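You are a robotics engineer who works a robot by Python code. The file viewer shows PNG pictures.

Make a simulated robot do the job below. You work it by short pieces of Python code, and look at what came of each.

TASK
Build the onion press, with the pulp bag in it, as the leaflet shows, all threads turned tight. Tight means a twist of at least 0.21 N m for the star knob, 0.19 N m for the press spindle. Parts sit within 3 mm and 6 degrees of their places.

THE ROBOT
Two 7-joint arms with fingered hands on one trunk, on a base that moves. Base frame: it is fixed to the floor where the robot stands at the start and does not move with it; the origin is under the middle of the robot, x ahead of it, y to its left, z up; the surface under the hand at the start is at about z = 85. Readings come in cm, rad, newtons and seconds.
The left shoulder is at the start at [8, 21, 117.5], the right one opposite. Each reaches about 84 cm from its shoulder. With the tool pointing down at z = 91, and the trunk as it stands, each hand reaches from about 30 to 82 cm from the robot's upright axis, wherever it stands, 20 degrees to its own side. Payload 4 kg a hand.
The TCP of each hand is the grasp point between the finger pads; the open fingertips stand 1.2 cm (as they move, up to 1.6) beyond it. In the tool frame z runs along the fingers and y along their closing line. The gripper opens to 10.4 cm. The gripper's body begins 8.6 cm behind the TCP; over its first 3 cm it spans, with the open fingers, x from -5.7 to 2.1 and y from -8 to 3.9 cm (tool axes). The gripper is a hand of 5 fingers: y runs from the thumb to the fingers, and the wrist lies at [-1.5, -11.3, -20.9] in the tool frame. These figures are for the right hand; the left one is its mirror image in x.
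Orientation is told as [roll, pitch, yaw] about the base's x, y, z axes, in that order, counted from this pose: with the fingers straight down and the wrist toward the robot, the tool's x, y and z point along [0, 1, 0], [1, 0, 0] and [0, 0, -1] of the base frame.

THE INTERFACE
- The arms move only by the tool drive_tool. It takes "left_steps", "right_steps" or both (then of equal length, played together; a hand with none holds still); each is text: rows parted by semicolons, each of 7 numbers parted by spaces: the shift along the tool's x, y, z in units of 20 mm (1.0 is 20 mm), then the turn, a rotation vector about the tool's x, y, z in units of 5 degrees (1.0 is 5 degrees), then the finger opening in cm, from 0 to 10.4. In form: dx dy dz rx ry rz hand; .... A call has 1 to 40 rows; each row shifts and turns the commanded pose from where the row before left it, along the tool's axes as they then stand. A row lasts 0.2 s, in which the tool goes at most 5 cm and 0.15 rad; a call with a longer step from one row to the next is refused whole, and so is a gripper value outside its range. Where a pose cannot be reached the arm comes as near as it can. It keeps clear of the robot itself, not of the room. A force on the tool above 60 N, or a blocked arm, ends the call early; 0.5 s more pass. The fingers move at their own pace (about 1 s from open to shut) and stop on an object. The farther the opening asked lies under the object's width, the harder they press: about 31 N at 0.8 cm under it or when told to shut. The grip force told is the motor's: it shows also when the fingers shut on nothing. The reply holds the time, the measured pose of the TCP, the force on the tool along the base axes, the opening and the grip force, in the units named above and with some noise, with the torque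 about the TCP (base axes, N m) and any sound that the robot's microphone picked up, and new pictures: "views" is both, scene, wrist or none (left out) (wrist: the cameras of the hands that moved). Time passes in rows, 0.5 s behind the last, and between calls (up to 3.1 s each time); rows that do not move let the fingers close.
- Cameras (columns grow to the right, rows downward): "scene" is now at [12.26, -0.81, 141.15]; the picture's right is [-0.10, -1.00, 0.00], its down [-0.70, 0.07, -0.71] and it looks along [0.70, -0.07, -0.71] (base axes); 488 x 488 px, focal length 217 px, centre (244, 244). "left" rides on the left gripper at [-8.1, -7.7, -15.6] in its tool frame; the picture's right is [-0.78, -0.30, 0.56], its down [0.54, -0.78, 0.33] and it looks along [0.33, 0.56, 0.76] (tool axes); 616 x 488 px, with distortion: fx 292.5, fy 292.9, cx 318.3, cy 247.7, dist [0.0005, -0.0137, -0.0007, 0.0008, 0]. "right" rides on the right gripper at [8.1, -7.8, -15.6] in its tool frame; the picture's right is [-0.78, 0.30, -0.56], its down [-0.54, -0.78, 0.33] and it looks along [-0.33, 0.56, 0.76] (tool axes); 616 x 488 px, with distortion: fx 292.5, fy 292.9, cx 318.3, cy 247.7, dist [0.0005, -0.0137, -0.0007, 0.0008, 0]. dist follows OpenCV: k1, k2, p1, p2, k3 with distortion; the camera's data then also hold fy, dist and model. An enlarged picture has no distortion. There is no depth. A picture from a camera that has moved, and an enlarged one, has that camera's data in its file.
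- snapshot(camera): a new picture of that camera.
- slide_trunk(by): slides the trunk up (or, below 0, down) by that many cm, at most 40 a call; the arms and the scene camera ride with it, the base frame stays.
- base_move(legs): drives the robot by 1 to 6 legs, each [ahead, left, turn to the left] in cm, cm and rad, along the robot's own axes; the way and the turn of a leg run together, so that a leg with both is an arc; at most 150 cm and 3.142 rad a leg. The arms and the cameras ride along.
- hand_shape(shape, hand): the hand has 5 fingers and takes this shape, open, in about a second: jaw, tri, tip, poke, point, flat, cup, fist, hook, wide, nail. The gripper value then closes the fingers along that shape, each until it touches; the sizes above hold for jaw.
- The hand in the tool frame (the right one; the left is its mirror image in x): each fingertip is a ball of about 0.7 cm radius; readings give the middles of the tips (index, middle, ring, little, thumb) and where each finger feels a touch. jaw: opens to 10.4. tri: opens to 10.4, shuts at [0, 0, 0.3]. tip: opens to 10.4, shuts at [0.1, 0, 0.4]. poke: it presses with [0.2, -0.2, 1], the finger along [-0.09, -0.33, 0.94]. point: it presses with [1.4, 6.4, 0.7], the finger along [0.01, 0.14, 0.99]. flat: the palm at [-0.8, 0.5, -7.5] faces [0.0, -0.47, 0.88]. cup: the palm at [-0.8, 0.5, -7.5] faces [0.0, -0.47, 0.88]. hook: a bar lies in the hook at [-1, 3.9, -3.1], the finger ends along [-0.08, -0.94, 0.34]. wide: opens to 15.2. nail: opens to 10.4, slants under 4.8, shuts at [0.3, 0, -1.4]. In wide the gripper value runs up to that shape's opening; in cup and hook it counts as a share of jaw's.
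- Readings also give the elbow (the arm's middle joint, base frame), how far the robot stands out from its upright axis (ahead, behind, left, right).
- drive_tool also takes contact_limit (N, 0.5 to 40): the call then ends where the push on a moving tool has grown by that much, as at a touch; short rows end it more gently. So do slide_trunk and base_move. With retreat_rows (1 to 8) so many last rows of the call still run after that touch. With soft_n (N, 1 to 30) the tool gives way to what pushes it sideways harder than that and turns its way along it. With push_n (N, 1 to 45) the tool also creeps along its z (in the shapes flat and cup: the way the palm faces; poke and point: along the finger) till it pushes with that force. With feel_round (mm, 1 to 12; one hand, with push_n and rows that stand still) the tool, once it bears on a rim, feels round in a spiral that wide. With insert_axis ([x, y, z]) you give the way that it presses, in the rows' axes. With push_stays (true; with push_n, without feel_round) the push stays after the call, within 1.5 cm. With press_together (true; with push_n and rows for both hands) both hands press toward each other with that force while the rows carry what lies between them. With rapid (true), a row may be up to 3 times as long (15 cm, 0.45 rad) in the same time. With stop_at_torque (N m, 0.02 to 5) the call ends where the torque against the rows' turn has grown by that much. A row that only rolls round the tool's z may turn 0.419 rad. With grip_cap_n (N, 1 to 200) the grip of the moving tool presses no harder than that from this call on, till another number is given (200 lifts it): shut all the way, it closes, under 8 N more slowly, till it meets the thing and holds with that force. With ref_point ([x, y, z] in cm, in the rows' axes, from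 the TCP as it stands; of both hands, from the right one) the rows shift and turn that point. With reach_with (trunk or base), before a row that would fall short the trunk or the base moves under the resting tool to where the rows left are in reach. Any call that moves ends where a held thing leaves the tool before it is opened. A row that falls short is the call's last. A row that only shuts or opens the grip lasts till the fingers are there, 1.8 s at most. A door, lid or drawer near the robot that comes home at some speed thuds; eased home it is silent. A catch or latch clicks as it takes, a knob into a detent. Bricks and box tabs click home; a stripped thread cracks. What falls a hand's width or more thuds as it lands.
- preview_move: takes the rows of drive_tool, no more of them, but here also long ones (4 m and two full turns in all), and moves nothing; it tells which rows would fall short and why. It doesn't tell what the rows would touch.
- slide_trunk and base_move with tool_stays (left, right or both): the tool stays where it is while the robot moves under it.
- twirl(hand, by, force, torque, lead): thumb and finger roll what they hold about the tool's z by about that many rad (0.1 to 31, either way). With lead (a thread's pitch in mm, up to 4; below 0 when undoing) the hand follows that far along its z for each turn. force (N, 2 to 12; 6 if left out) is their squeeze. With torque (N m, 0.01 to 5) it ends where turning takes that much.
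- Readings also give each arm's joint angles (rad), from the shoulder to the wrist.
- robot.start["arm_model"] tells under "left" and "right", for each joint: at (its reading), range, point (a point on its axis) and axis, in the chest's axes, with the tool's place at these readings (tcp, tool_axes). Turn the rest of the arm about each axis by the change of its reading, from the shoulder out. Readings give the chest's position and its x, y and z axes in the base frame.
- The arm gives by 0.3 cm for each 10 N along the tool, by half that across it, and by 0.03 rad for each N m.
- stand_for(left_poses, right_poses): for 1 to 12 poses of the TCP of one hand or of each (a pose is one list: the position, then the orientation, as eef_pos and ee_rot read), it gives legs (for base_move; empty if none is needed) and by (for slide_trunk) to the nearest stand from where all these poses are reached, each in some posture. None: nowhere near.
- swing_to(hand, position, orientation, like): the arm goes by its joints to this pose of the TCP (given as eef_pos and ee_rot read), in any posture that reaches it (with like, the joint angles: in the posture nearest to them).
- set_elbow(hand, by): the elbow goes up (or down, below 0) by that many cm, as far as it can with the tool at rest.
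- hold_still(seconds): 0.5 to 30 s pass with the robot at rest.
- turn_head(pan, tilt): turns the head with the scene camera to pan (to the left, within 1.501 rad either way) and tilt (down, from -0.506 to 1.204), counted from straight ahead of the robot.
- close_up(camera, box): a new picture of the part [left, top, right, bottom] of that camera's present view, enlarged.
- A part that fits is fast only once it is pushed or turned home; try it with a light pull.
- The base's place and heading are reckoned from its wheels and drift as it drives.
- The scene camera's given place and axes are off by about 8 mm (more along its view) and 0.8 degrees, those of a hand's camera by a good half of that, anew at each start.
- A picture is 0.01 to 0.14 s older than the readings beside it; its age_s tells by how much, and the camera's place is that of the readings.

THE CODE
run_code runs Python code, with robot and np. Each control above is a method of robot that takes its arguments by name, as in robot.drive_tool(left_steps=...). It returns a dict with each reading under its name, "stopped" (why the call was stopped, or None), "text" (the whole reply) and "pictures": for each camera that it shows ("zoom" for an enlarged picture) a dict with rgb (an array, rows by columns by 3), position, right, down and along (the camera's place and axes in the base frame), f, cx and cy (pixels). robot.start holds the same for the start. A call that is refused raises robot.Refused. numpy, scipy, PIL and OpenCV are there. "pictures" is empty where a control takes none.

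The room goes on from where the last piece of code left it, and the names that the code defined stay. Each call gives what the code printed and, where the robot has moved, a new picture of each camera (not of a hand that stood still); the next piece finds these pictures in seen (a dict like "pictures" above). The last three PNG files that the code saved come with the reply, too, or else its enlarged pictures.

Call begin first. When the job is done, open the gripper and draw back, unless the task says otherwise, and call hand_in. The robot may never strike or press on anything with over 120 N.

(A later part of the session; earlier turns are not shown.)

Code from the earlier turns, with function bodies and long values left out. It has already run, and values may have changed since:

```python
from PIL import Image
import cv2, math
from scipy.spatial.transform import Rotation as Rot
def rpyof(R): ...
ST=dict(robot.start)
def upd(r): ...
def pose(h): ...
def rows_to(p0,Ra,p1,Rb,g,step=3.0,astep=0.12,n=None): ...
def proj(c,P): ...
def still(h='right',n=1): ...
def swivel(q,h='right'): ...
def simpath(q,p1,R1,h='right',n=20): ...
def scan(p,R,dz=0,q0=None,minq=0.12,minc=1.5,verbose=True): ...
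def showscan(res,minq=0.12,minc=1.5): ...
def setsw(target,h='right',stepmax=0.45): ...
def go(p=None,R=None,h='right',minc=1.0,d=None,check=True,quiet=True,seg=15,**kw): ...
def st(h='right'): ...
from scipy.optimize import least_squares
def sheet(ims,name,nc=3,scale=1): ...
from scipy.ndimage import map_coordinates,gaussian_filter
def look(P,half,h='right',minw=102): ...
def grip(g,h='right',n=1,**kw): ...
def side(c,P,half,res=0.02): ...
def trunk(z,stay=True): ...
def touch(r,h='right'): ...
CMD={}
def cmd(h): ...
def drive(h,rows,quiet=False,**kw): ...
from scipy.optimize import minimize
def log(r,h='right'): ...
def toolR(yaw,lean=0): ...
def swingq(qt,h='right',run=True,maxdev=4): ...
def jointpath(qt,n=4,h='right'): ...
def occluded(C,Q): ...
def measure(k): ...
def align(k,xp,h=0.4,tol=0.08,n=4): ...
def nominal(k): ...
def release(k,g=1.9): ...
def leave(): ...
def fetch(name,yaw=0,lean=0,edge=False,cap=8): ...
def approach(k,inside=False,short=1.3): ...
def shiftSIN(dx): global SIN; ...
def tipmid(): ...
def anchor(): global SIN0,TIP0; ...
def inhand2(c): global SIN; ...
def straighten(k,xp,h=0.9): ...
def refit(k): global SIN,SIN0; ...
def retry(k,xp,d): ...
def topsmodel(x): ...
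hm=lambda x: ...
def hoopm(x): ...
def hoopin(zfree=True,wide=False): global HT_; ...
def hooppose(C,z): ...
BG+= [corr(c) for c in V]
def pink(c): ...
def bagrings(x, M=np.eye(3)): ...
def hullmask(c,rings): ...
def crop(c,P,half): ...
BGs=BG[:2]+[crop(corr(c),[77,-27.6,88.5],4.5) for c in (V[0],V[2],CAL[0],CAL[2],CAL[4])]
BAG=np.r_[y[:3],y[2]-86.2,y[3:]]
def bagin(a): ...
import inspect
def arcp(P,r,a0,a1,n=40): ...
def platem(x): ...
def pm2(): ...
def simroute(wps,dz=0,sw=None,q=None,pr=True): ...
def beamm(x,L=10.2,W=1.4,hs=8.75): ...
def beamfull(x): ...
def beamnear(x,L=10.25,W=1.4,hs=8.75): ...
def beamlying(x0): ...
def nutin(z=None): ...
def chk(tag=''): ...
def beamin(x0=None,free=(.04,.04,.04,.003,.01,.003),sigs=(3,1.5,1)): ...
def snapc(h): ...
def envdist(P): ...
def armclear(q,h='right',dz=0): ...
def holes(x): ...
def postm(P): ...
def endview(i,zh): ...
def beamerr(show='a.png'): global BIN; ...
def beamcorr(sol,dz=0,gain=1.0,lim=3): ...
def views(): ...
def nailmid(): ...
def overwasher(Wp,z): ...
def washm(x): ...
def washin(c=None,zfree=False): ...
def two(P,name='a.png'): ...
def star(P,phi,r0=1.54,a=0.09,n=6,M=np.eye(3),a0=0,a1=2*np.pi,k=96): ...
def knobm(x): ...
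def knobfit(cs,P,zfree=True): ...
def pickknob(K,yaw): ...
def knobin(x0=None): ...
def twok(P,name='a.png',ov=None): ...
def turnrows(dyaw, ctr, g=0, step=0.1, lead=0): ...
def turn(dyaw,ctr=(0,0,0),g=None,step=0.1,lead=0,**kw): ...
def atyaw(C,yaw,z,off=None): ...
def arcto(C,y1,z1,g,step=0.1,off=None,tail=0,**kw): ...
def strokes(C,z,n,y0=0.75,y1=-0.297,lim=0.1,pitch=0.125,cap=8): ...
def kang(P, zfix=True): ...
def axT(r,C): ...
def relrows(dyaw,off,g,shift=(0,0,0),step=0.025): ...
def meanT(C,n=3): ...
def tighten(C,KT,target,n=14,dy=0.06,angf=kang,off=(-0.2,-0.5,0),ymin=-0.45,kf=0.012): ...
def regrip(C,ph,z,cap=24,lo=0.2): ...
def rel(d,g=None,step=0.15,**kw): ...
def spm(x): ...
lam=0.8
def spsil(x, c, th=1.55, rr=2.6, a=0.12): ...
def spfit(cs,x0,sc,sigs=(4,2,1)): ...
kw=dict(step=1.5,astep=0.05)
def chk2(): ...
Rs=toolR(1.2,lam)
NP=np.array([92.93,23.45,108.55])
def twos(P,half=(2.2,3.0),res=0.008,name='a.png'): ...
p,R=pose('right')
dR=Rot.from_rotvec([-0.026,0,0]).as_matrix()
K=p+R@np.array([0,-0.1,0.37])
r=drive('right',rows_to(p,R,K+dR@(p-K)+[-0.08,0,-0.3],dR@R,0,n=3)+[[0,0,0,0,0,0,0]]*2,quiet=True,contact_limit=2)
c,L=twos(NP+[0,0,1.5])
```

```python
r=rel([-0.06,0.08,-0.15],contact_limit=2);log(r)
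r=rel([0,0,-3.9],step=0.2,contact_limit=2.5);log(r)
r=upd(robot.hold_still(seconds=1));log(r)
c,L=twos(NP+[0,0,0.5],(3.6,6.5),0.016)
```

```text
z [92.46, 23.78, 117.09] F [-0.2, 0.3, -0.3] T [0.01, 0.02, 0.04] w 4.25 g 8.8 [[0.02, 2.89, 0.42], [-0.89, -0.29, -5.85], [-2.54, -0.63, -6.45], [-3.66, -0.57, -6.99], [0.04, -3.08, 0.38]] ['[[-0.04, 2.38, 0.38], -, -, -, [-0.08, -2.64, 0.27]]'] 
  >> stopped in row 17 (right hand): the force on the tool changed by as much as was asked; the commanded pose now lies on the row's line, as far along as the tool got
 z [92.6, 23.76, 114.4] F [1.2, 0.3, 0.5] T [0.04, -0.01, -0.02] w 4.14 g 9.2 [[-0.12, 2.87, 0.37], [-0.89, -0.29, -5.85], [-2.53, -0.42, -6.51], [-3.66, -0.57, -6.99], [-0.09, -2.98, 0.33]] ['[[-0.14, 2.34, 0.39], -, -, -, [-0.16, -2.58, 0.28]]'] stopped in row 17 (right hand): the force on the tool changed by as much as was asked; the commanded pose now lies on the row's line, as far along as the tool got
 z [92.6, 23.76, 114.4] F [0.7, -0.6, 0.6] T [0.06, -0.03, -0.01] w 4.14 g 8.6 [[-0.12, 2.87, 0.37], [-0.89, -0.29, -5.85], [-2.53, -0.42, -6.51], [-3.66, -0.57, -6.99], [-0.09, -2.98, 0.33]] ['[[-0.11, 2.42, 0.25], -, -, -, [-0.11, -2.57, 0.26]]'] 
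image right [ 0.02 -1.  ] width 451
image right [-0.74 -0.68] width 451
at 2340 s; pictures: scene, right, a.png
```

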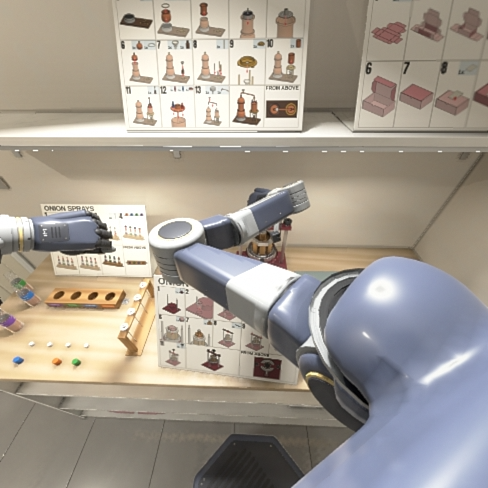

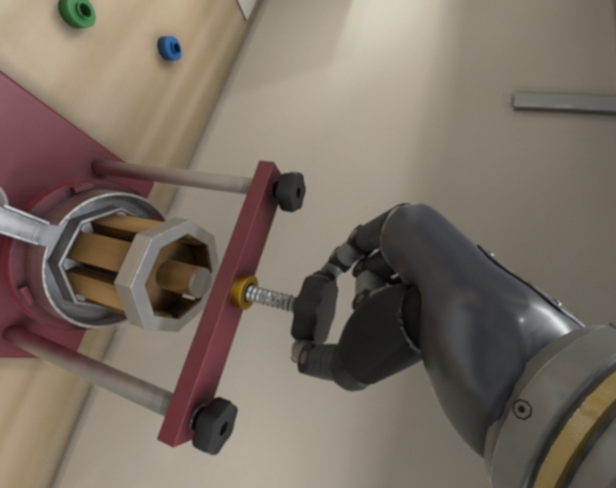

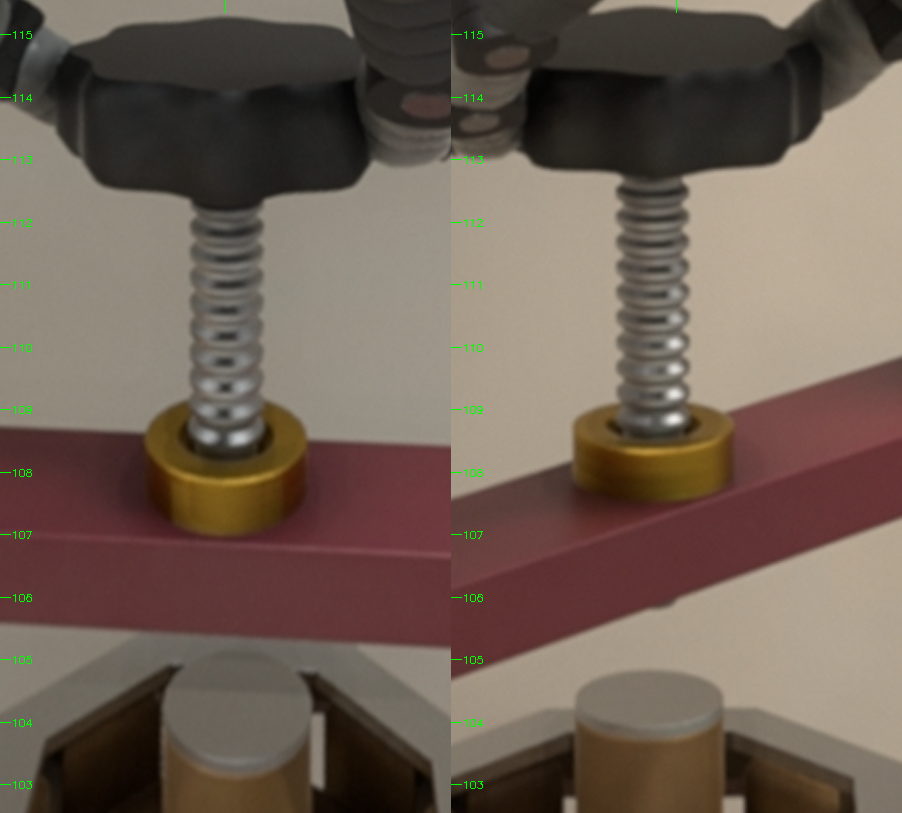

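```python
PIN=np.array([0.0,-0.1,0.35])
p,R=pose('right');K=p+R@np.array([-0.1,-0.1,0.33]);print(K)
CS=np.array([92.9,23.5])
def lpose(C,yaw,zk,lean):
    R=toolR(yaw,lean);return np.r_[C[:2],zk]-R@PIN,R
def larc(C,y1,zk1,g,lean,step=0.1,tail=0,**kw):
    p,R=cmd('right');y0=rpyof(R)[2];zk0=(p+R@PIN)[2];n=max(1,int(math.ceil(abs(y1-y0)/step)));rows=[];pp,RR=p,R
    pa,Ra=lpose(C,y0,zk0,lean);e0=p-pa;E0=Rot.from_matrix(R@Ra.T).as_rotvec()
    for i in range(1,n+1):
        t=i/n;pi,Ri=lpose(C,y0+(y1-y0)*t,zk0+(zk1-zk0)*t,lean);pi=pi+e0*(1-t);Ri=Rot.from_rotvec(E0*(1-t)).as_matrix()@Ri
        rows+=rows_to(pp,RR,pi,Ri,g,n=1);pp,RR=pi,Ri
    qs,e=simpath(np.array(ST['right_joint angles']),pp,RR,'right',6);m=np.min([armclear(q) for q in qs],0)
    if e>0.2 or m.min()<1.0 or min(q[3] for q in qs)<0.4: raise RuntimeError(f'arc {e} {m} {qs[-1]}')
    rows+=[[0,0,0,0,0,0,g]]*tail
    return drive('right',rows,quiet=True,**kw)
def lstrokes(C,zk,n,y0=1.35,dy=np.pi/4,lim=0.1,cap=8,lean=0.8,op=6.4):
    for i in range(n):
        grip(op,quiet=True)
        r=larc(C,y0,zk,op,lean,0.13,tail=1)
        if r['stopped'] or r['short']: log(r);return zk,'err'
        r=grip(0,n=2,grip_cap_n=cap,quiet=True);w=r['right_width']
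        zk-=0.4*dy/2/np.pi
        r=larc(C,y0-dy,zk,0,lean,0.07,stop_at_torque=lim)
        p,R=pose('right')
        print(i,r['time_s'],np.round(p+R@PIN,2),r['right_ee_rot'][2],'F',r['right_contact_force'],'T',r['right_torque'],'w',w,r['right_width'],'sw',round(swivel(ST['right_joint angles']),2),'q6',ST['right_joint angles'][5])
        if r['stopped'] or r['short']: return zk,r['stopped']
        if np.linalg.norm(r['right_contact_force'])>8: return zk,'force'
    return zk,None
r=larc(CS,1.35-np.pi/4,K[2]-0.1,0,0.8,0.07,stop_at_torque=0.1);log(r);st()
zs_,why=lstrokes(CS,K[2]-0.08,4);print(zs_,why)
grip(6.4,quiet=True);r=larc(CS,1.35,zs_,6.4,0.8,0.13,tail=1);still()
c,L=twos(NP+[0,0,0.5],(3.6,6.5),0.016)
```

```text
[ 92.848  23.551 114.247]
 z [92.7, 23.73, 114.41] F [0.3, -0.3, -2.0] T [0.03, 0.05, 0.0] w 4.19 g 8.7 [[0.01, 2.94, 0.37], [-0.89, -0.29, -5.85], [-2.53, -0.42, -6.51], [-3.66, -0.57, -6.99], [-0.03, -3.05, 0.3]] ['[[0.07, 2.47, 0.42], -, -, -, [-0.02, -2.58, 0.33]]'] 
right pos [ 92.7   23.73 114.41] rot [-0.802  0.009  0.57 ] F [0.3, -0.3, -2.0] w 4.19 g 8.7 | sw -1.43 qm 0.57(j2) clr [23.3 21.8  7.   6.8] zs 134.9
0 2352.5 [ 92.9   23.54 113.91] 0.573 F [1.2, -0.2, 0.9] T [-0.01, 0.01, 0.06] w 4.39 4.39 sw -1.44 q6 -0.525
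1 2363.1 [ 92.96  23.43 113.97] 0.564 F [1.4, -1.1, -0.1] T [0.02, 0.0, 0.08] w 4.47 4.45 sw -1.48 q6 -0.524
2 2372.7 [ 92.87  23.56 114.02] 0.567 F [-0.3, 1.6, -0.6] T [0.0, 0.03, 0.07] w 4.46 4.38 sw -1.5 q6 -0.539
3 2381.1 [ 92.86  23.43 113.89] 0.568 F [1.3, -1.6, -0.9] T [-0.01, -0.04, 0.03] w 4.44 4.4 sw -1.52 q6 -0.538
113.96682377868093 None
image right [ 0.19 -0.98] width 451
image right [-0.74 -0.68] width 451
at 2385 s; pictures: scene, right, a.png
```

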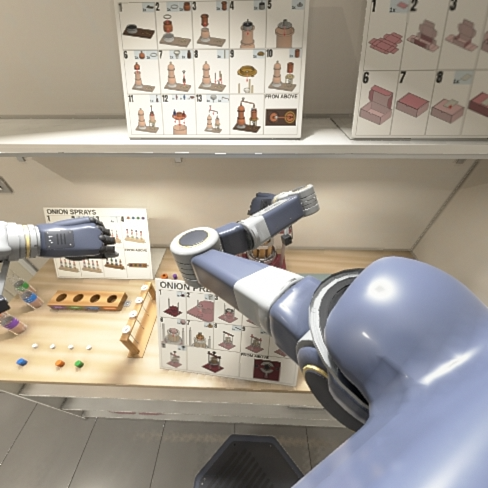

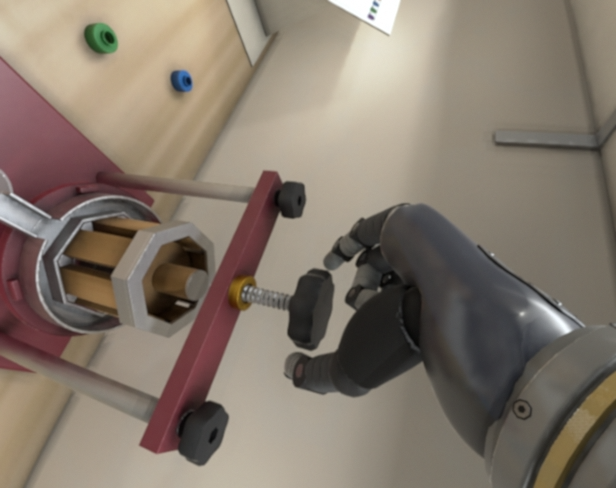

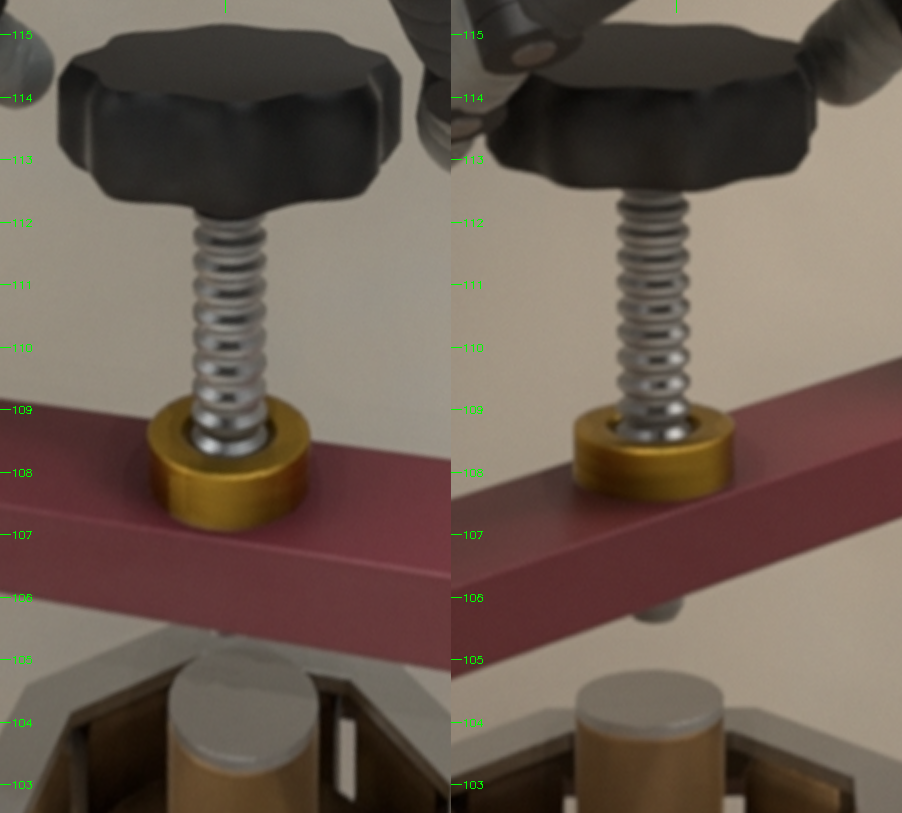

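```python
kw=dict(step=2.0,astep=0.08)
r=rel([-0.6,0,3.0],step=0.6,contact_limit=3);CMD.pop('right',None);log(r)
go([84,23,117],toolR(1.2,lam),**kw)
AX=np.array([92.95,23.45,99.0]);MV=[]
def mview():
    r=upd(robot.hold_still(seconds=1));st()
    return [look(AX+[0,0,5.5],5.0),look(AX+[0,0,-4],8),look(AX,12)]
for p_,y_ in (([84,23,113],1.2),([84,14,113],1.75),([84,32,114],0.35)):
    try:
        go(p_,toolR(y_,lam),**kw);MV.append(mview())
    except RuntimeError as e: print(e)
MV.append([look(AX+[0,0,5.5],5.0,'left'),look(AX+[0,0,-4],8,'left'),look(AX,12,'left')])
ims=[]
for v in MV:
    im=side(v[2],AX,(8,12),0.035);cv2.line(im,(im.shape[1]//2,0),(im.shape[1]//2,im.shape[0]),(0,255,0),1);ims.append(im);print(v[2]['position'])
sheet(ims,'a.png',4)
```

```text
z [92.09, 23.63, 117.3] F [-0.7, 0.4, -0.2] T [-0.01, -0.03, 0.01] w 6.46 g 0.0 [[0.01, 3.89, 0.38], [-0.82, -0.42, -4.7], [-2.53, -0.79, -5.49], [-3.6, -0.76, -6.18], [-0.01, -4.11, 0.31]] [] 
right pos [ 83.92  23.07 113.04] rot [-0.8    0.008  1.196] F [-0.4, 0.4, 0.0] w 6.46 g 0.0 | sw -1.75 qm 0.47(j7) clr [15.8 14.3 13.   4.3] zs 135.77
plan: err 1.67 clearance [10.098  8.598  8.591  4.341] q [ 0.402  1.373  1.602  1.529 -0.53  -2.007 -3.002]
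right pos [ 83.99  32.   113.93] rot [-0.797  0.003  0.352] F [0.3, -0.1, 0.4] w 6.46 g 0.1 | sw -1.47 qm 0.62(j2) clr [29.7 28.2 13.5  5.9] zs 135.01
[ 64.406  22.272 118.258]
[ 70.414  46.053 119.158]
[ 49.97  69.96 128.85]
at 2395 s; pictures: scene, right, a.png
```

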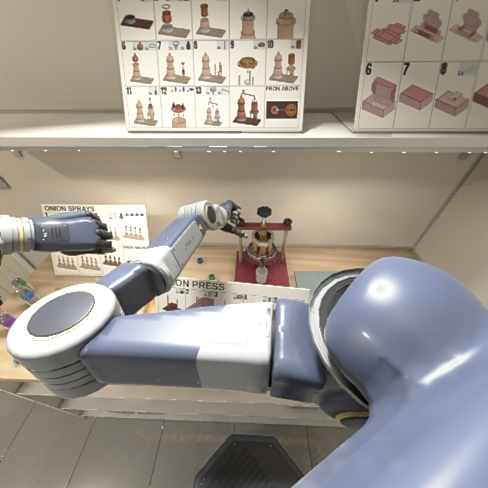

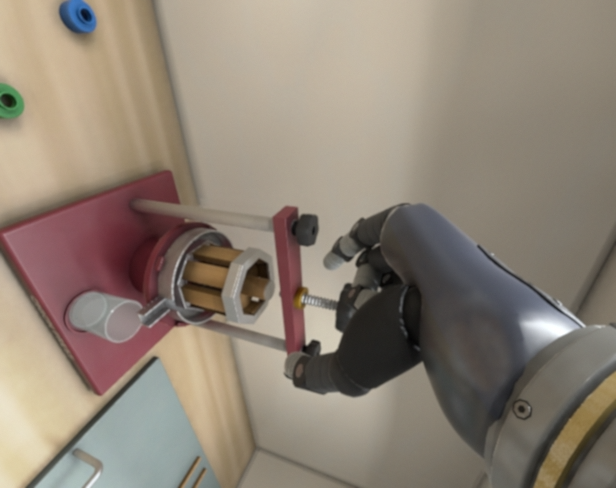

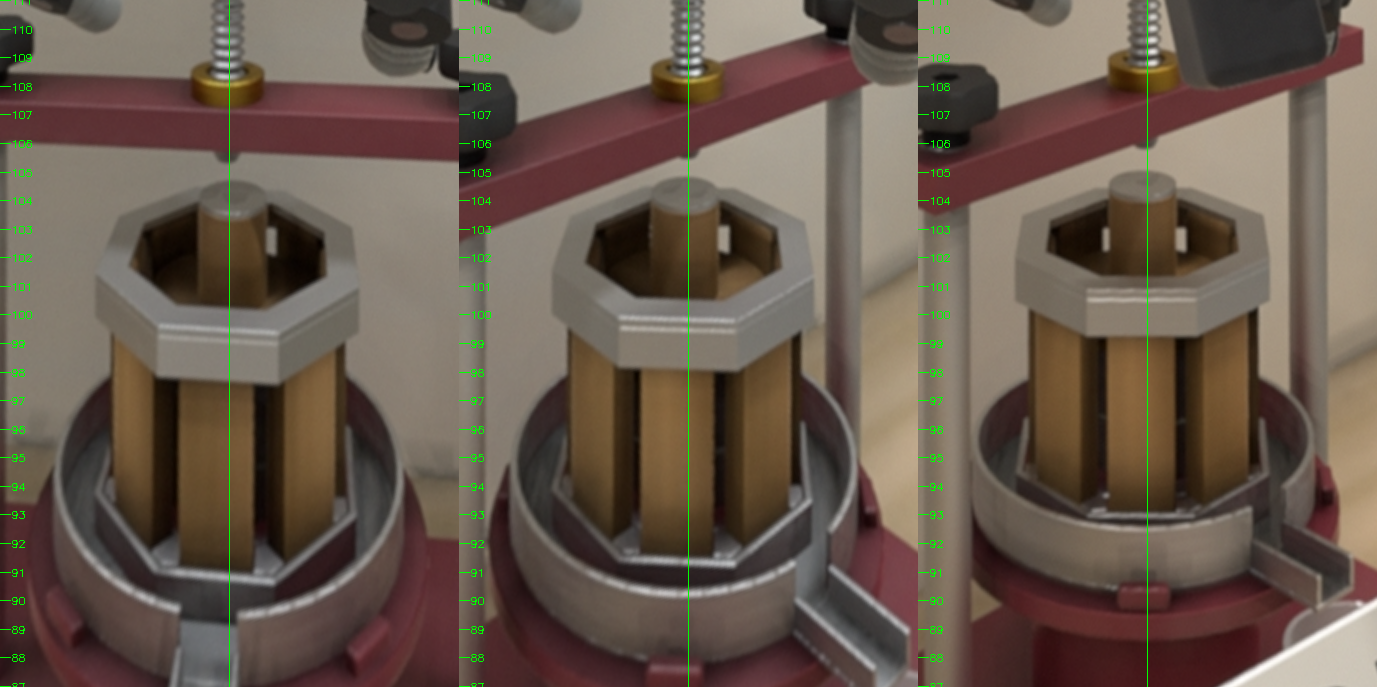

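```python
go([83,23,114],toolR(1.1,lam),**kw);setsw(-1.5)
go([85,6,113],toolR(1.25,lam),**kw);MV.insert(2,mview())
ims=[]
for v in MV:
    res=0.012
    a=side(v[0],[AX[0],AX[1],105.2],(5.2,4.2),res);cv2.line(a,(a.shape[1]//2,0),(a.shape[1]//2,a.shape[0]),(0,255,0),1);ims.append(a)
    d=AX-v[0]['position'];d[2]=0;d/=np.linalg.norm(d);print(np.round(np.cross(d,[0,0,1.])[:2],2),a.shape)
sheet(ims,'a.png',2)
ims=[]
for v in MV:
    a=side(v[1],[AX[0],AX[1],92.5],(7.8,5),0.018);cv2.line(a,(a.shape[1]//2,0),(a.shape[1]//2,a.shape[0]),(0,255,0),1);ims.append(a)
print(a.shape)
sheet(ims,'b.png',2)
```

```text
swivel -1.63
right pos [ 85.01   6.14 113.04] rot [-0.796 -0.002  1.252] F [0.4, -0.7, -0.5] w 6.46 g 0.1 | sw -1.70 qm 0.18(j6) clr [12.1 10.6 12.4 10.4] zs 134.48
[ 0.04 -1.  ] (701, 867, 3)
[-0.71 -0.71] (701, 867, 3)
[ 0.58 -0.82] (701, 867, 3)
[-0.73 -0.68] (701, 867, 3)
(557, 867, 3)
at 2403 s; pictures: scene, right, a.png, b.png
```

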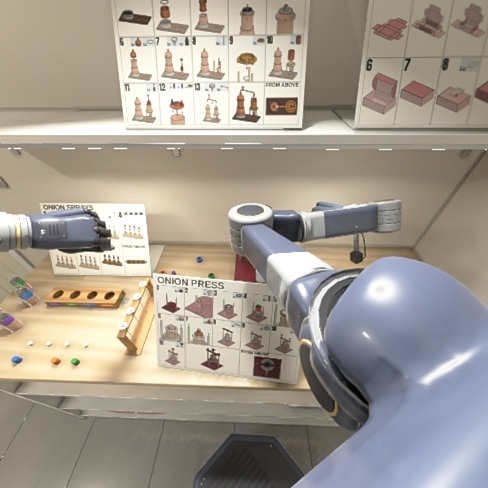

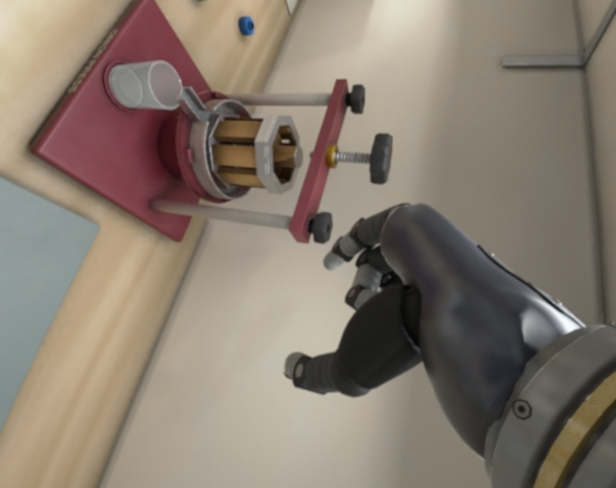

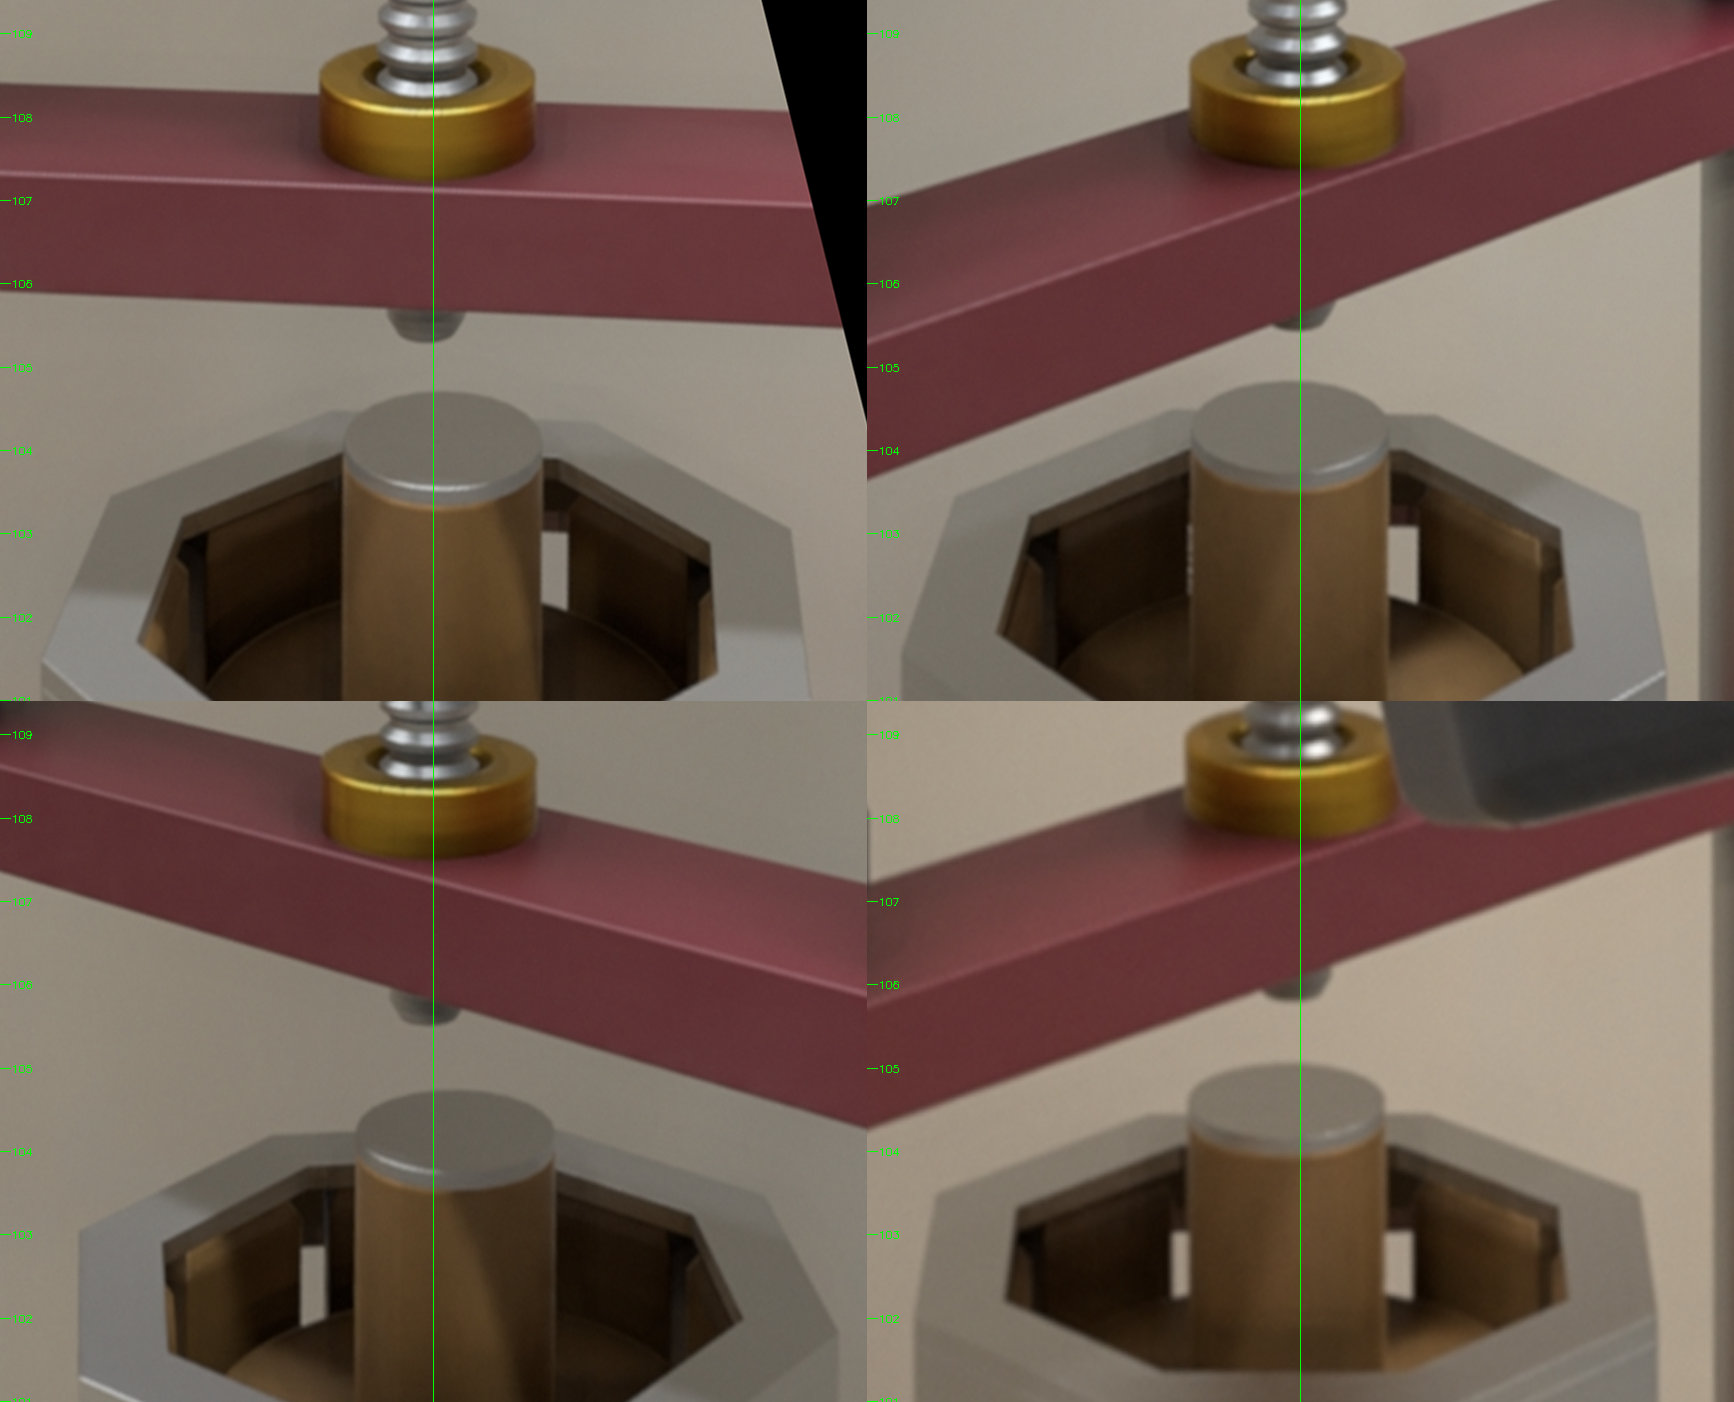

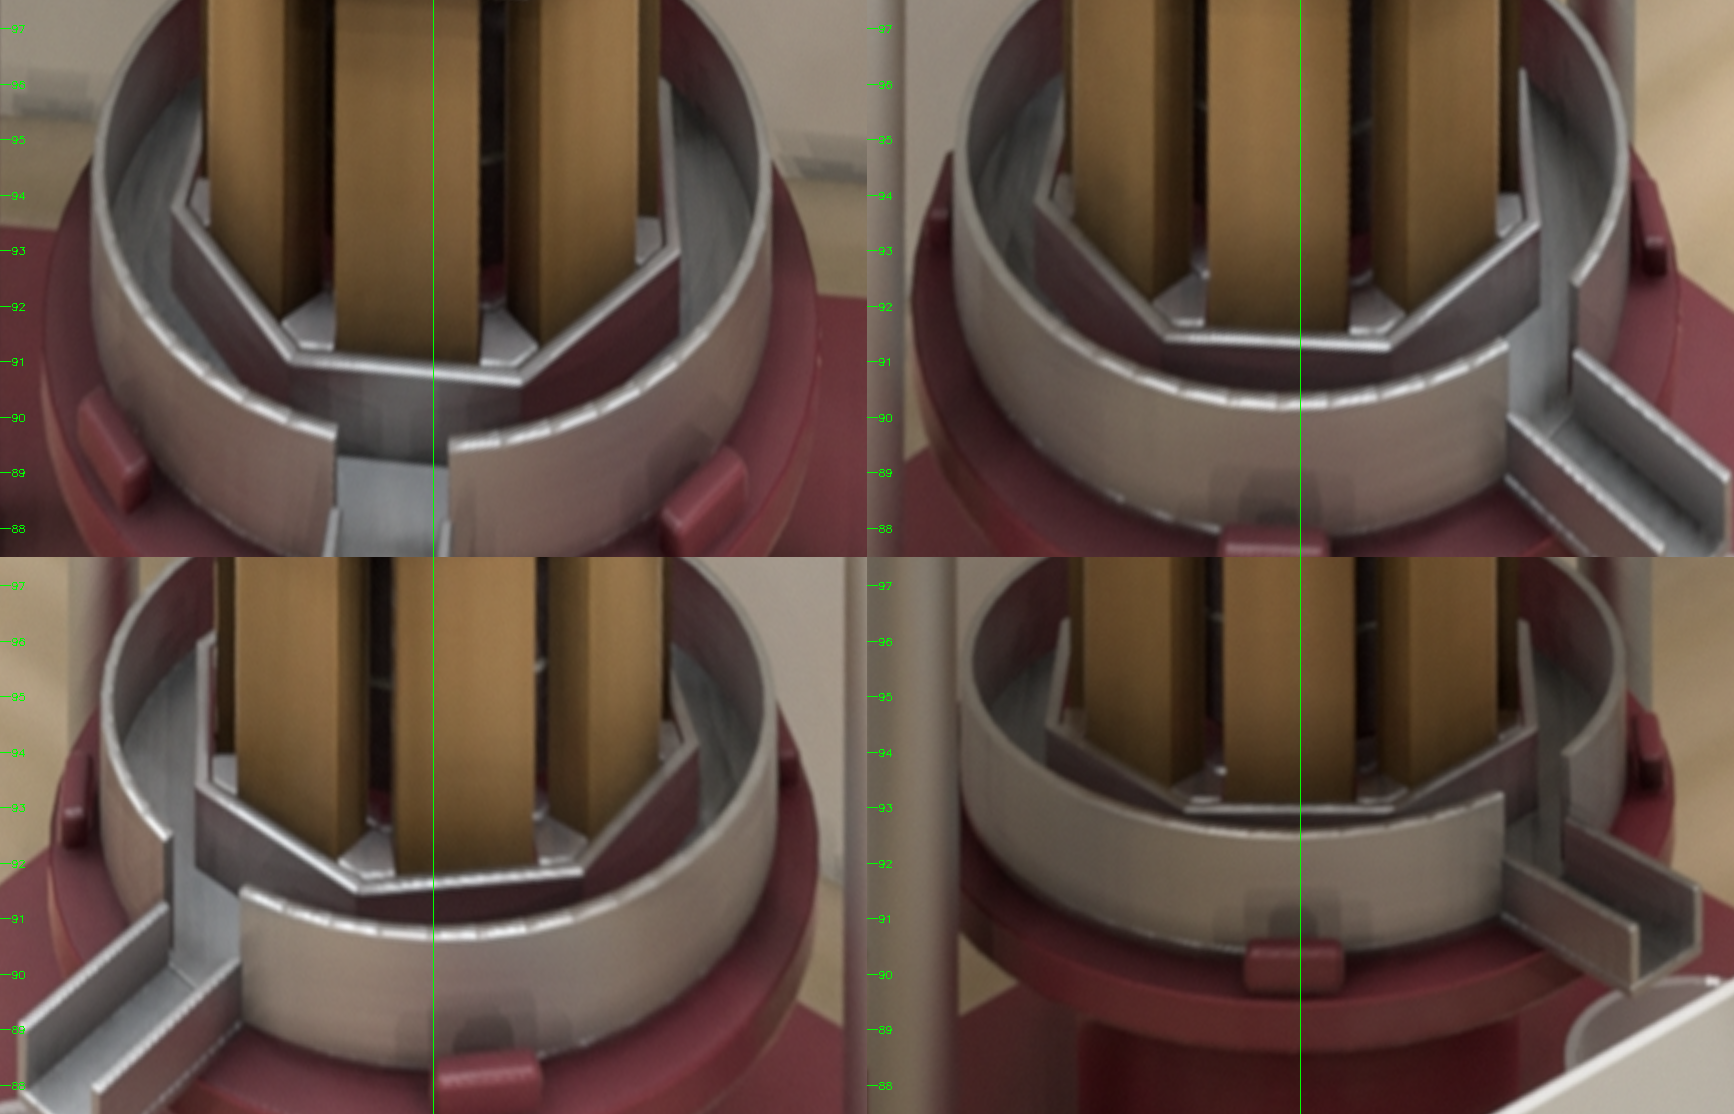

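```python
print('BAG',BAG)
print(type(BG),len(BG) if hasattr(BG,'__len__') else '',type(BGs),len(BGs))
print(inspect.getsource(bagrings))
print([np.round(c['tp'],1) for c in BGs] if isinstance(BGs[0],dict) else BGs)
for nm in ('BG','BC','PL','PLs','ms','HV'):
    v=globals()[nm]
    try: print(nm,[np.round(c['tp'],1) for c in v])
    except Exception as e: print(nm,str(v)[:200])
for ln in (0.95,1.1):
    for dz in (-4,0):
        for yw in (0.9,1.2,1.5):
            R_=toolR(yw,ln);res=scan(np.array([93.15,23.3,103.3])-R_@PIN,R_,dz)
            print(ln,dz,yw,showscan(res),[(np.round(r_[3],2),round(r_[2],1)) for r_ in res if abs(r_[0]+1.6)<0.1][:1])
```

```text
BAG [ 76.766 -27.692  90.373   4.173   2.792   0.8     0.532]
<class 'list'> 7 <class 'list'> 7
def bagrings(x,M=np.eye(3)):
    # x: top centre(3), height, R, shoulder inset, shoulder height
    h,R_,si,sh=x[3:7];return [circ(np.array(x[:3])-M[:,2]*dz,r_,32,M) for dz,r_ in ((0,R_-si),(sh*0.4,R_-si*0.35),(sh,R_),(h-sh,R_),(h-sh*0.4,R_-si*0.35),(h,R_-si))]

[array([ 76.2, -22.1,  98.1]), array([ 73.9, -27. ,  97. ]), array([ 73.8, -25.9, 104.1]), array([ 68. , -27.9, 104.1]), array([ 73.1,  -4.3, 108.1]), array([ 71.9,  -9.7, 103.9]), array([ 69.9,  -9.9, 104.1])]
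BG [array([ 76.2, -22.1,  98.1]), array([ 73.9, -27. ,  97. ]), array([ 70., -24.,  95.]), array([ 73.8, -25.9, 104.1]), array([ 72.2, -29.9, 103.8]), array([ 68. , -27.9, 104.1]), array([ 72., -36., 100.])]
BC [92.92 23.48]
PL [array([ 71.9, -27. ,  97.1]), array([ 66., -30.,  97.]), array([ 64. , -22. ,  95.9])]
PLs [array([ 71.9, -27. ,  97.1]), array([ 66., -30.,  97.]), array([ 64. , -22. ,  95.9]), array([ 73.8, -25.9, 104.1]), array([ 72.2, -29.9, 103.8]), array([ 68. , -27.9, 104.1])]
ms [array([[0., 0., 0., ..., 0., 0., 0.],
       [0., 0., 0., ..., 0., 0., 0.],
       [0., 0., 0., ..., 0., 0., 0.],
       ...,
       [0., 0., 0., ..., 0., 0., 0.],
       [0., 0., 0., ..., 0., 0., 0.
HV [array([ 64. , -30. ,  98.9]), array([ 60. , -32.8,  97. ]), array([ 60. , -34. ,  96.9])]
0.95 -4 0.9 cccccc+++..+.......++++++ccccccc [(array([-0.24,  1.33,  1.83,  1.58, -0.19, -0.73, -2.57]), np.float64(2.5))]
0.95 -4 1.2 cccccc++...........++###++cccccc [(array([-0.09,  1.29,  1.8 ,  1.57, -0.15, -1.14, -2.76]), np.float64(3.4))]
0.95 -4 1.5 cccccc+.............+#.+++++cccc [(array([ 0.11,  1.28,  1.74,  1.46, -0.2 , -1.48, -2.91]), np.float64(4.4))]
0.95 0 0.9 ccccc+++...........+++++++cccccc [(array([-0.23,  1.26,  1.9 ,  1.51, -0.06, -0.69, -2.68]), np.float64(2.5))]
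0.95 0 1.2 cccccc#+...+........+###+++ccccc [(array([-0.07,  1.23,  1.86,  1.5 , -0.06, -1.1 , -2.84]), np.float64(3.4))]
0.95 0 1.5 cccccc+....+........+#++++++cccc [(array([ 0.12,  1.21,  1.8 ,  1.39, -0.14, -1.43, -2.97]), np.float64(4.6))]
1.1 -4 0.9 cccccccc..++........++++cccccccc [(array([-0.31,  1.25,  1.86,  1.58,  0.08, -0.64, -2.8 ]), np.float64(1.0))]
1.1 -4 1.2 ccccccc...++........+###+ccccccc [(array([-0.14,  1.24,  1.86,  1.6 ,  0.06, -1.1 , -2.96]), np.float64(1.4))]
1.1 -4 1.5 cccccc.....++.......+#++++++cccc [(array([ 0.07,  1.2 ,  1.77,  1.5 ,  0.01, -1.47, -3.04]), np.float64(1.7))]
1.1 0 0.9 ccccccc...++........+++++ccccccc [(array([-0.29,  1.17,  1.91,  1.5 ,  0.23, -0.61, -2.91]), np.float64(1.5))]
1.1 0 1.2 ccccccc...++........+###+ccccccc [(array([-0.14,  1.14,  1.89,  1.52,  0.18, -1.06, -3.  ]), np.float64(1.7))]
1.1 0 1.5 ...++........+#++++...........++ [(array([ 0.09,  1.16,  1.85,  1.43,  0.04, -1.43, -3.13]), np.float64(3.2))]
at 2403 s; pictures: none, as the robot has not moved
```

```python
import os,glob
fs=sorted(glob.glob('*_zoom.png'),key=lambda s:int(s.split('_')[0]));print(len(fs),fs[:3],fs[-3:]);print(os.listdir('.')[:10])
print([f for f in fs if 1420<int(f.split('_')[0])<1530])
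im=Image.open(fs[-1]);print(im.info)
cand=[(k,np.round(v['tp'],1)) for k,v in globals().items() if isinstance(v,dict) and 'tp' in v];print(cand)
cand=[(k,len(v),np.round(v[0]['tp'],1)) for k,v in globals().items() if isinstance(v,list) and v and isinstance(v[0],dict) and 'tp' in v[0]];print(cand)
sheet([crop(BG[i],BAG[:3]-[0,0,2],3.5)['rgb'] for i in (0,1,2)],'a.png',3)
```

```text
0 [] []
['now.json', '.link', 'r.png', '.new', 'a.png', '.mark', 'c.png', 's.png', 'nail.png', '.shown']
[]
Traceback (most recent call last):
  File "code204", line 5, in <module>
    im=Image.open(fs[-1]);print(im.info)
                  ~~^^^^
IndexError: list index out of range
at 2403 s; pictures: none, as the robot has not moved
```

```python
G_=dict(globals())
print([(k,np.round(v['tp'],1)) for k,v in G_.items() if isinstance(v,dict) and 'tp' in v])
print([(k,len(v),np.round(v[0]['tp'],1)) for k,v in G_.items() if isinstance(v,list) and v and isinstance(v[0],dict) and 'tp' in v[0]])
sheet([cv2.resize(crop(BG[i],BAG[:3]-[0,0,2],3.5)['rgb'],(500,500)) for i in (0,1,2)],'a.png',3)
ims=[]
for v in MV:
    a=side(v[1],[AX[0],AX[1],95.5],(4.4,3.5),0.012).astype(float);ims.append((255*(np.clip(a/140,0,1))**0.6).astype(np.uint8))
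sheet(ims,'b.png',2)
```

```text
[('b', array([93. , 23.6, 94.4])), ('c', array([ 92.7,  23.5, 114.2])), ('L', array([ 67. ,  62.7, 124.1])), ('c1', array([ 79.9, -38. ,  94.6])), ('c2', array([ 80.2, -38.1,  95.6])), ('c3', array([ 54.8, -18.5,  87.8])), ('HC', array([ 68. , -24.1, 104. ])), ('c0', array([ 78. ,  14.1, 105.1])), ('cr', array([ 64. , -22. ,  95.9])), ('cl', array([ 93. ,  23.4, 109.9])), ('cr_', array([ 92.8,  23.5, 111.4]))]
[('v', 3, array([ 64. , -30. ,  98.9])), ('CAL', 20, array([ 73.1,  -4.3, 108.1])), ('CC', 16, array([ 73.1,  -4.3, 108.1])), ('V', 4, array([ 73.8, -25.9, 104.1])), ('GL', 3, array([ 80. ,  22.1, 101. ])), ('PD', 2, array([ 86. ,  17.8, 103. ])), ('PVA', 8, array([ 73.9, -22. ,  95.4])), ('SV', 4, array([ 71.8, -35. ,  98.1])), ('cs', 4, array([ 74. ,   3.9, 101.7])), ('B4', 4, array([ 68. ,  -9. , 103.1])), ('BV', 3, array([ 87.8,  22. , 109.9])), ('HV', 3, array([ 64. , -30. ,  98.9])), ('BG', 7, array([ 76.2, -22.1,  98.1])), ('BGs', 7, array([ 76.2, -22.1,  98.1])), ('PL', 3, array([ 71.9, -27. ,  97.1])), ('PLs', 6, array([ 71.9, -27. ,  97.1])), ('WV', 3, array([ 61., -20.,  94.])), ('KV', 3, array([72. , -6. , 94.9])), ('SV2', 3, array([ 75.9, -35.1,  99.1]))]
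at 2403 s; pictures: a.png, b.png
```

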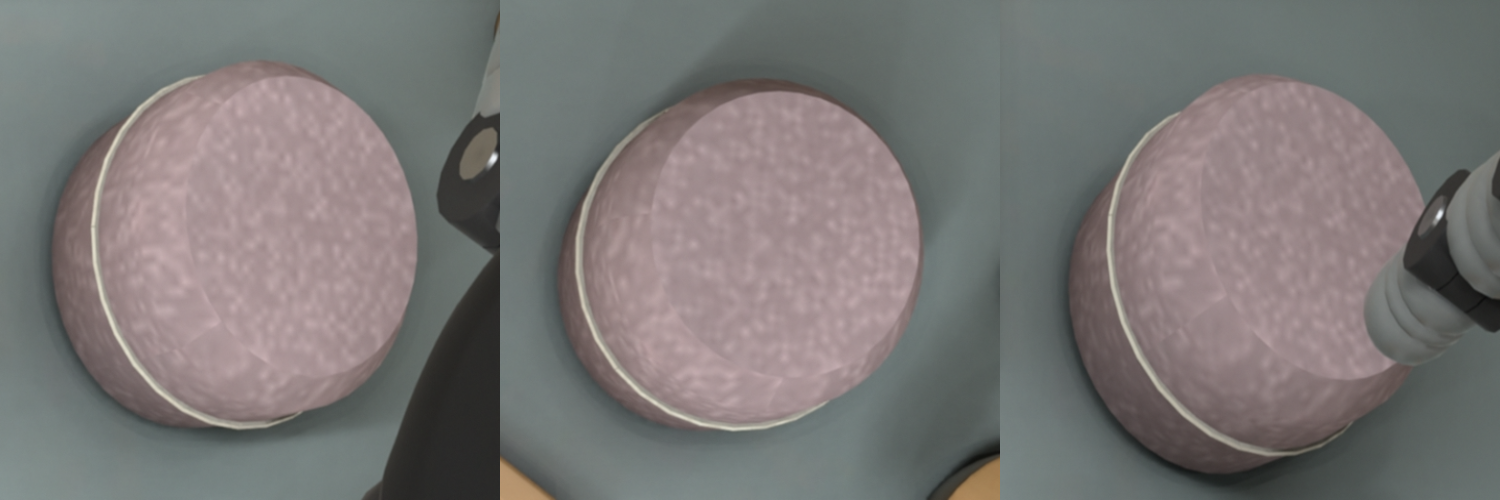

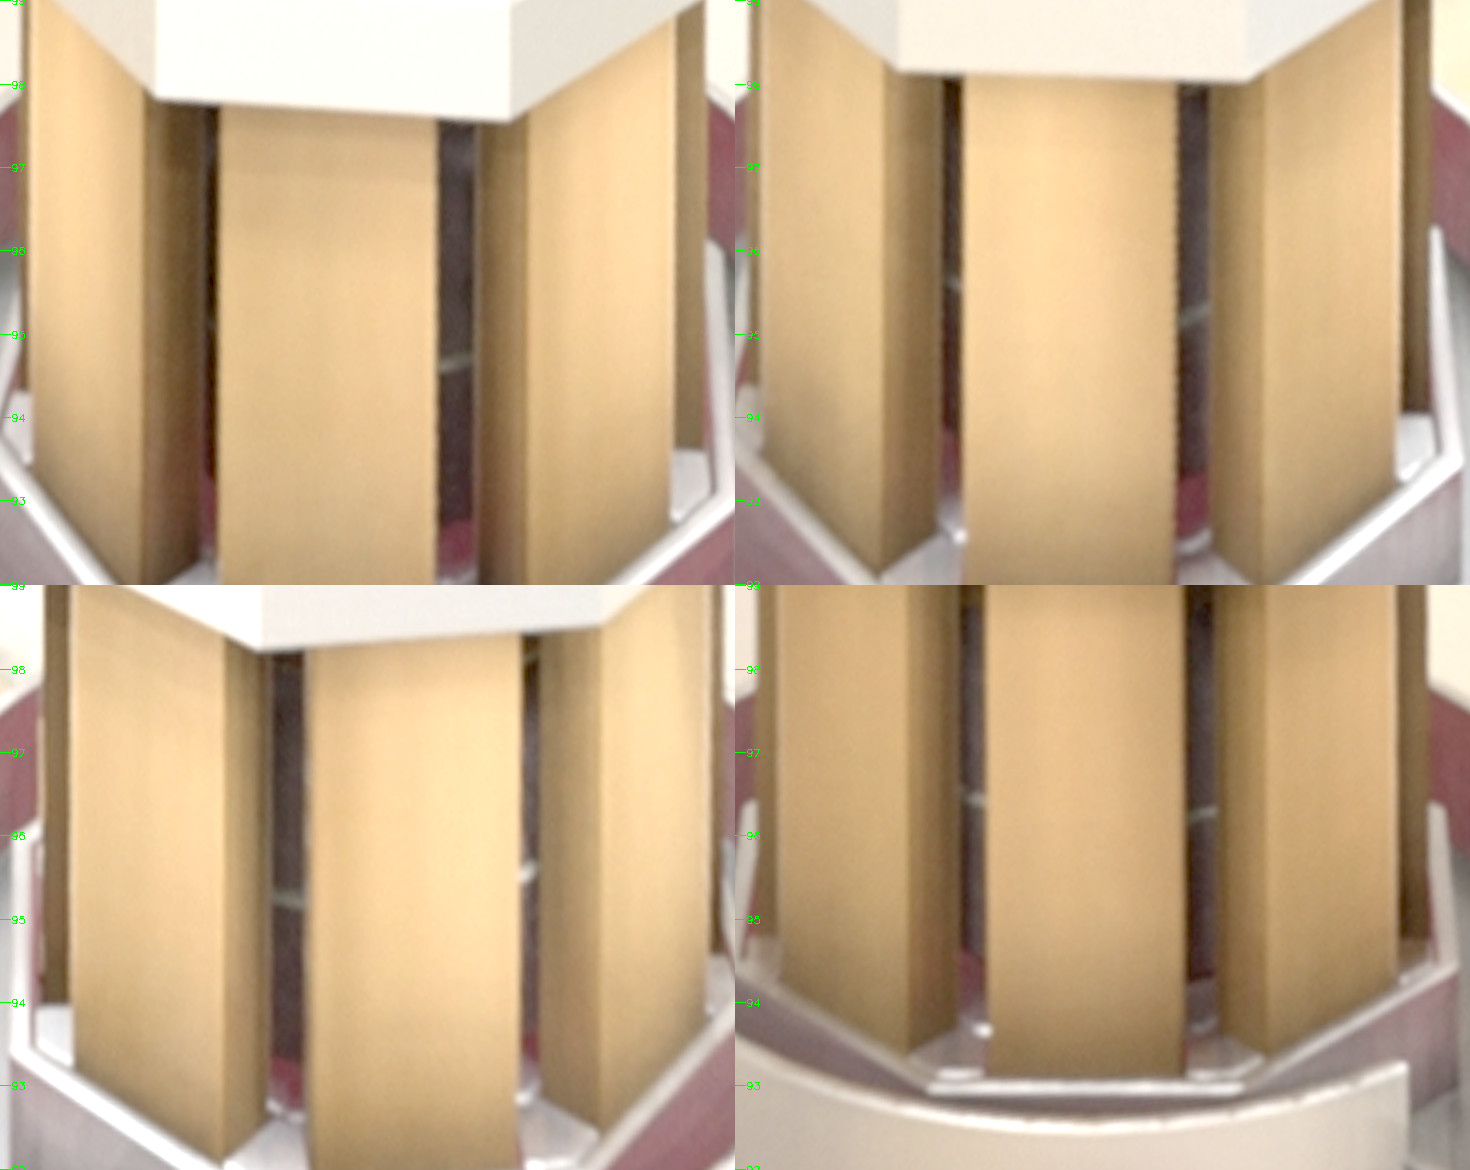

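```python
def ringm(x,c):
    d=np.array(x[:3])-c['position'];az=math.atan2(d[1],d[0]);return arcp(x[:3],x[3],az+np.pi-1.3,az+np.pi+1.3,60)
def bright(c,P):
    g=gaussian_filter(c['rgb'].astype(float)[...,1]*1.0+ (c['rgb'].astype(float)[...,1]-c['rgb'].astype(float)[...,0]),1.0)
    uv=proj(c,P)-0.5;return map_coordinates(g,[uv[:,1],uv[:,0]],order=1).mean()
best=None
for z0 in (88.0,88.3,88.6):
    o=minimize(lambda x:-sum(bright(BG[i],ringm([BAG[0],BAG[1],x[0],x[1]],BG[i])) for i in (0,1,2)),[z0,2.83],method='Nelder-Mead',options=dict(initial_simplex=[[z0,2.83],[z0+.1,2.83],[z0,2.9]]))
    print(o.x,o.fun)
def sidept(c,P,u,v,res,shape):
    d=np.array(P)-c['position'];d[2]=0;d/=np.linalg.norm(d);ex=np.cross(d,[0,0,1.])
    return np.array(P)+ex*(u-shape[1]//2)*res-np.array([0,0,1.])*(v-shape[0]//2)*res,ex
pts=[[(212,326),(456,362)],[(218,283),(459,315)],[(289,312),(529,287)],[(238,214),(467,228)]];lat=[-0.036,-0.08,0.03,-0.07]
P0_=[AX[0],AX[1],95.5]
def zhit(c,Q,cen,r):
    o=np.array(c['position']);d=Q-o;a=d[:2]@d[:2];b=2*d[:2]@(o[:2]-cen);cc=(o[:2]-cen)@(o[:2]-cen)-r*r
    t=(-b-np.sqrt(b*b-4*a*cc))/2/a;return o[2]+t*d[2]
def resid(x,r):
    out=[]
    for v,pp,l in zip(MV,pts,lat):
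        c=v[1];zs=[]
        for u_,v_ in pp:
            Q,ex=sidept(c,P0_,u_,v_,0.012,(585,735));zs.append(zhit(c,Q-ex*l,AX[:2]+x[:2],r))
        out.append(zs)
    return np.array(out)
for r_ in (2.8,2.9):
    o=least_squares(lambda x:np.diff(resid(x,r_),axis=1).ravel(),[0,0]);print(r_,o.x,np.round(o.fun,3),np.round(resid(o.x,r_),2).tolist())
```

```text
[87.901  2.93 ] -408.38220877559513
[88.613  2.996] -385.5350162115678
[88.613  2.996] -385.5350294954594
2.8 [-0.108 -0.127] [ 0.03  -0.009 -0.028 -0.013] [[96.92, 96.95], [97.21, 97.2], [97.19, 97.16], [97.61, 97.59]]
2.9 [-0.132 -0.138] [ 0.016 -0.006 -0.015 -0.006] [[97.05, 97.06], [97.3, 97.29], [97.28, 97.26], [97.66, 97.66]]
at 2403 s; pictures: none, as the robot has not moved
```

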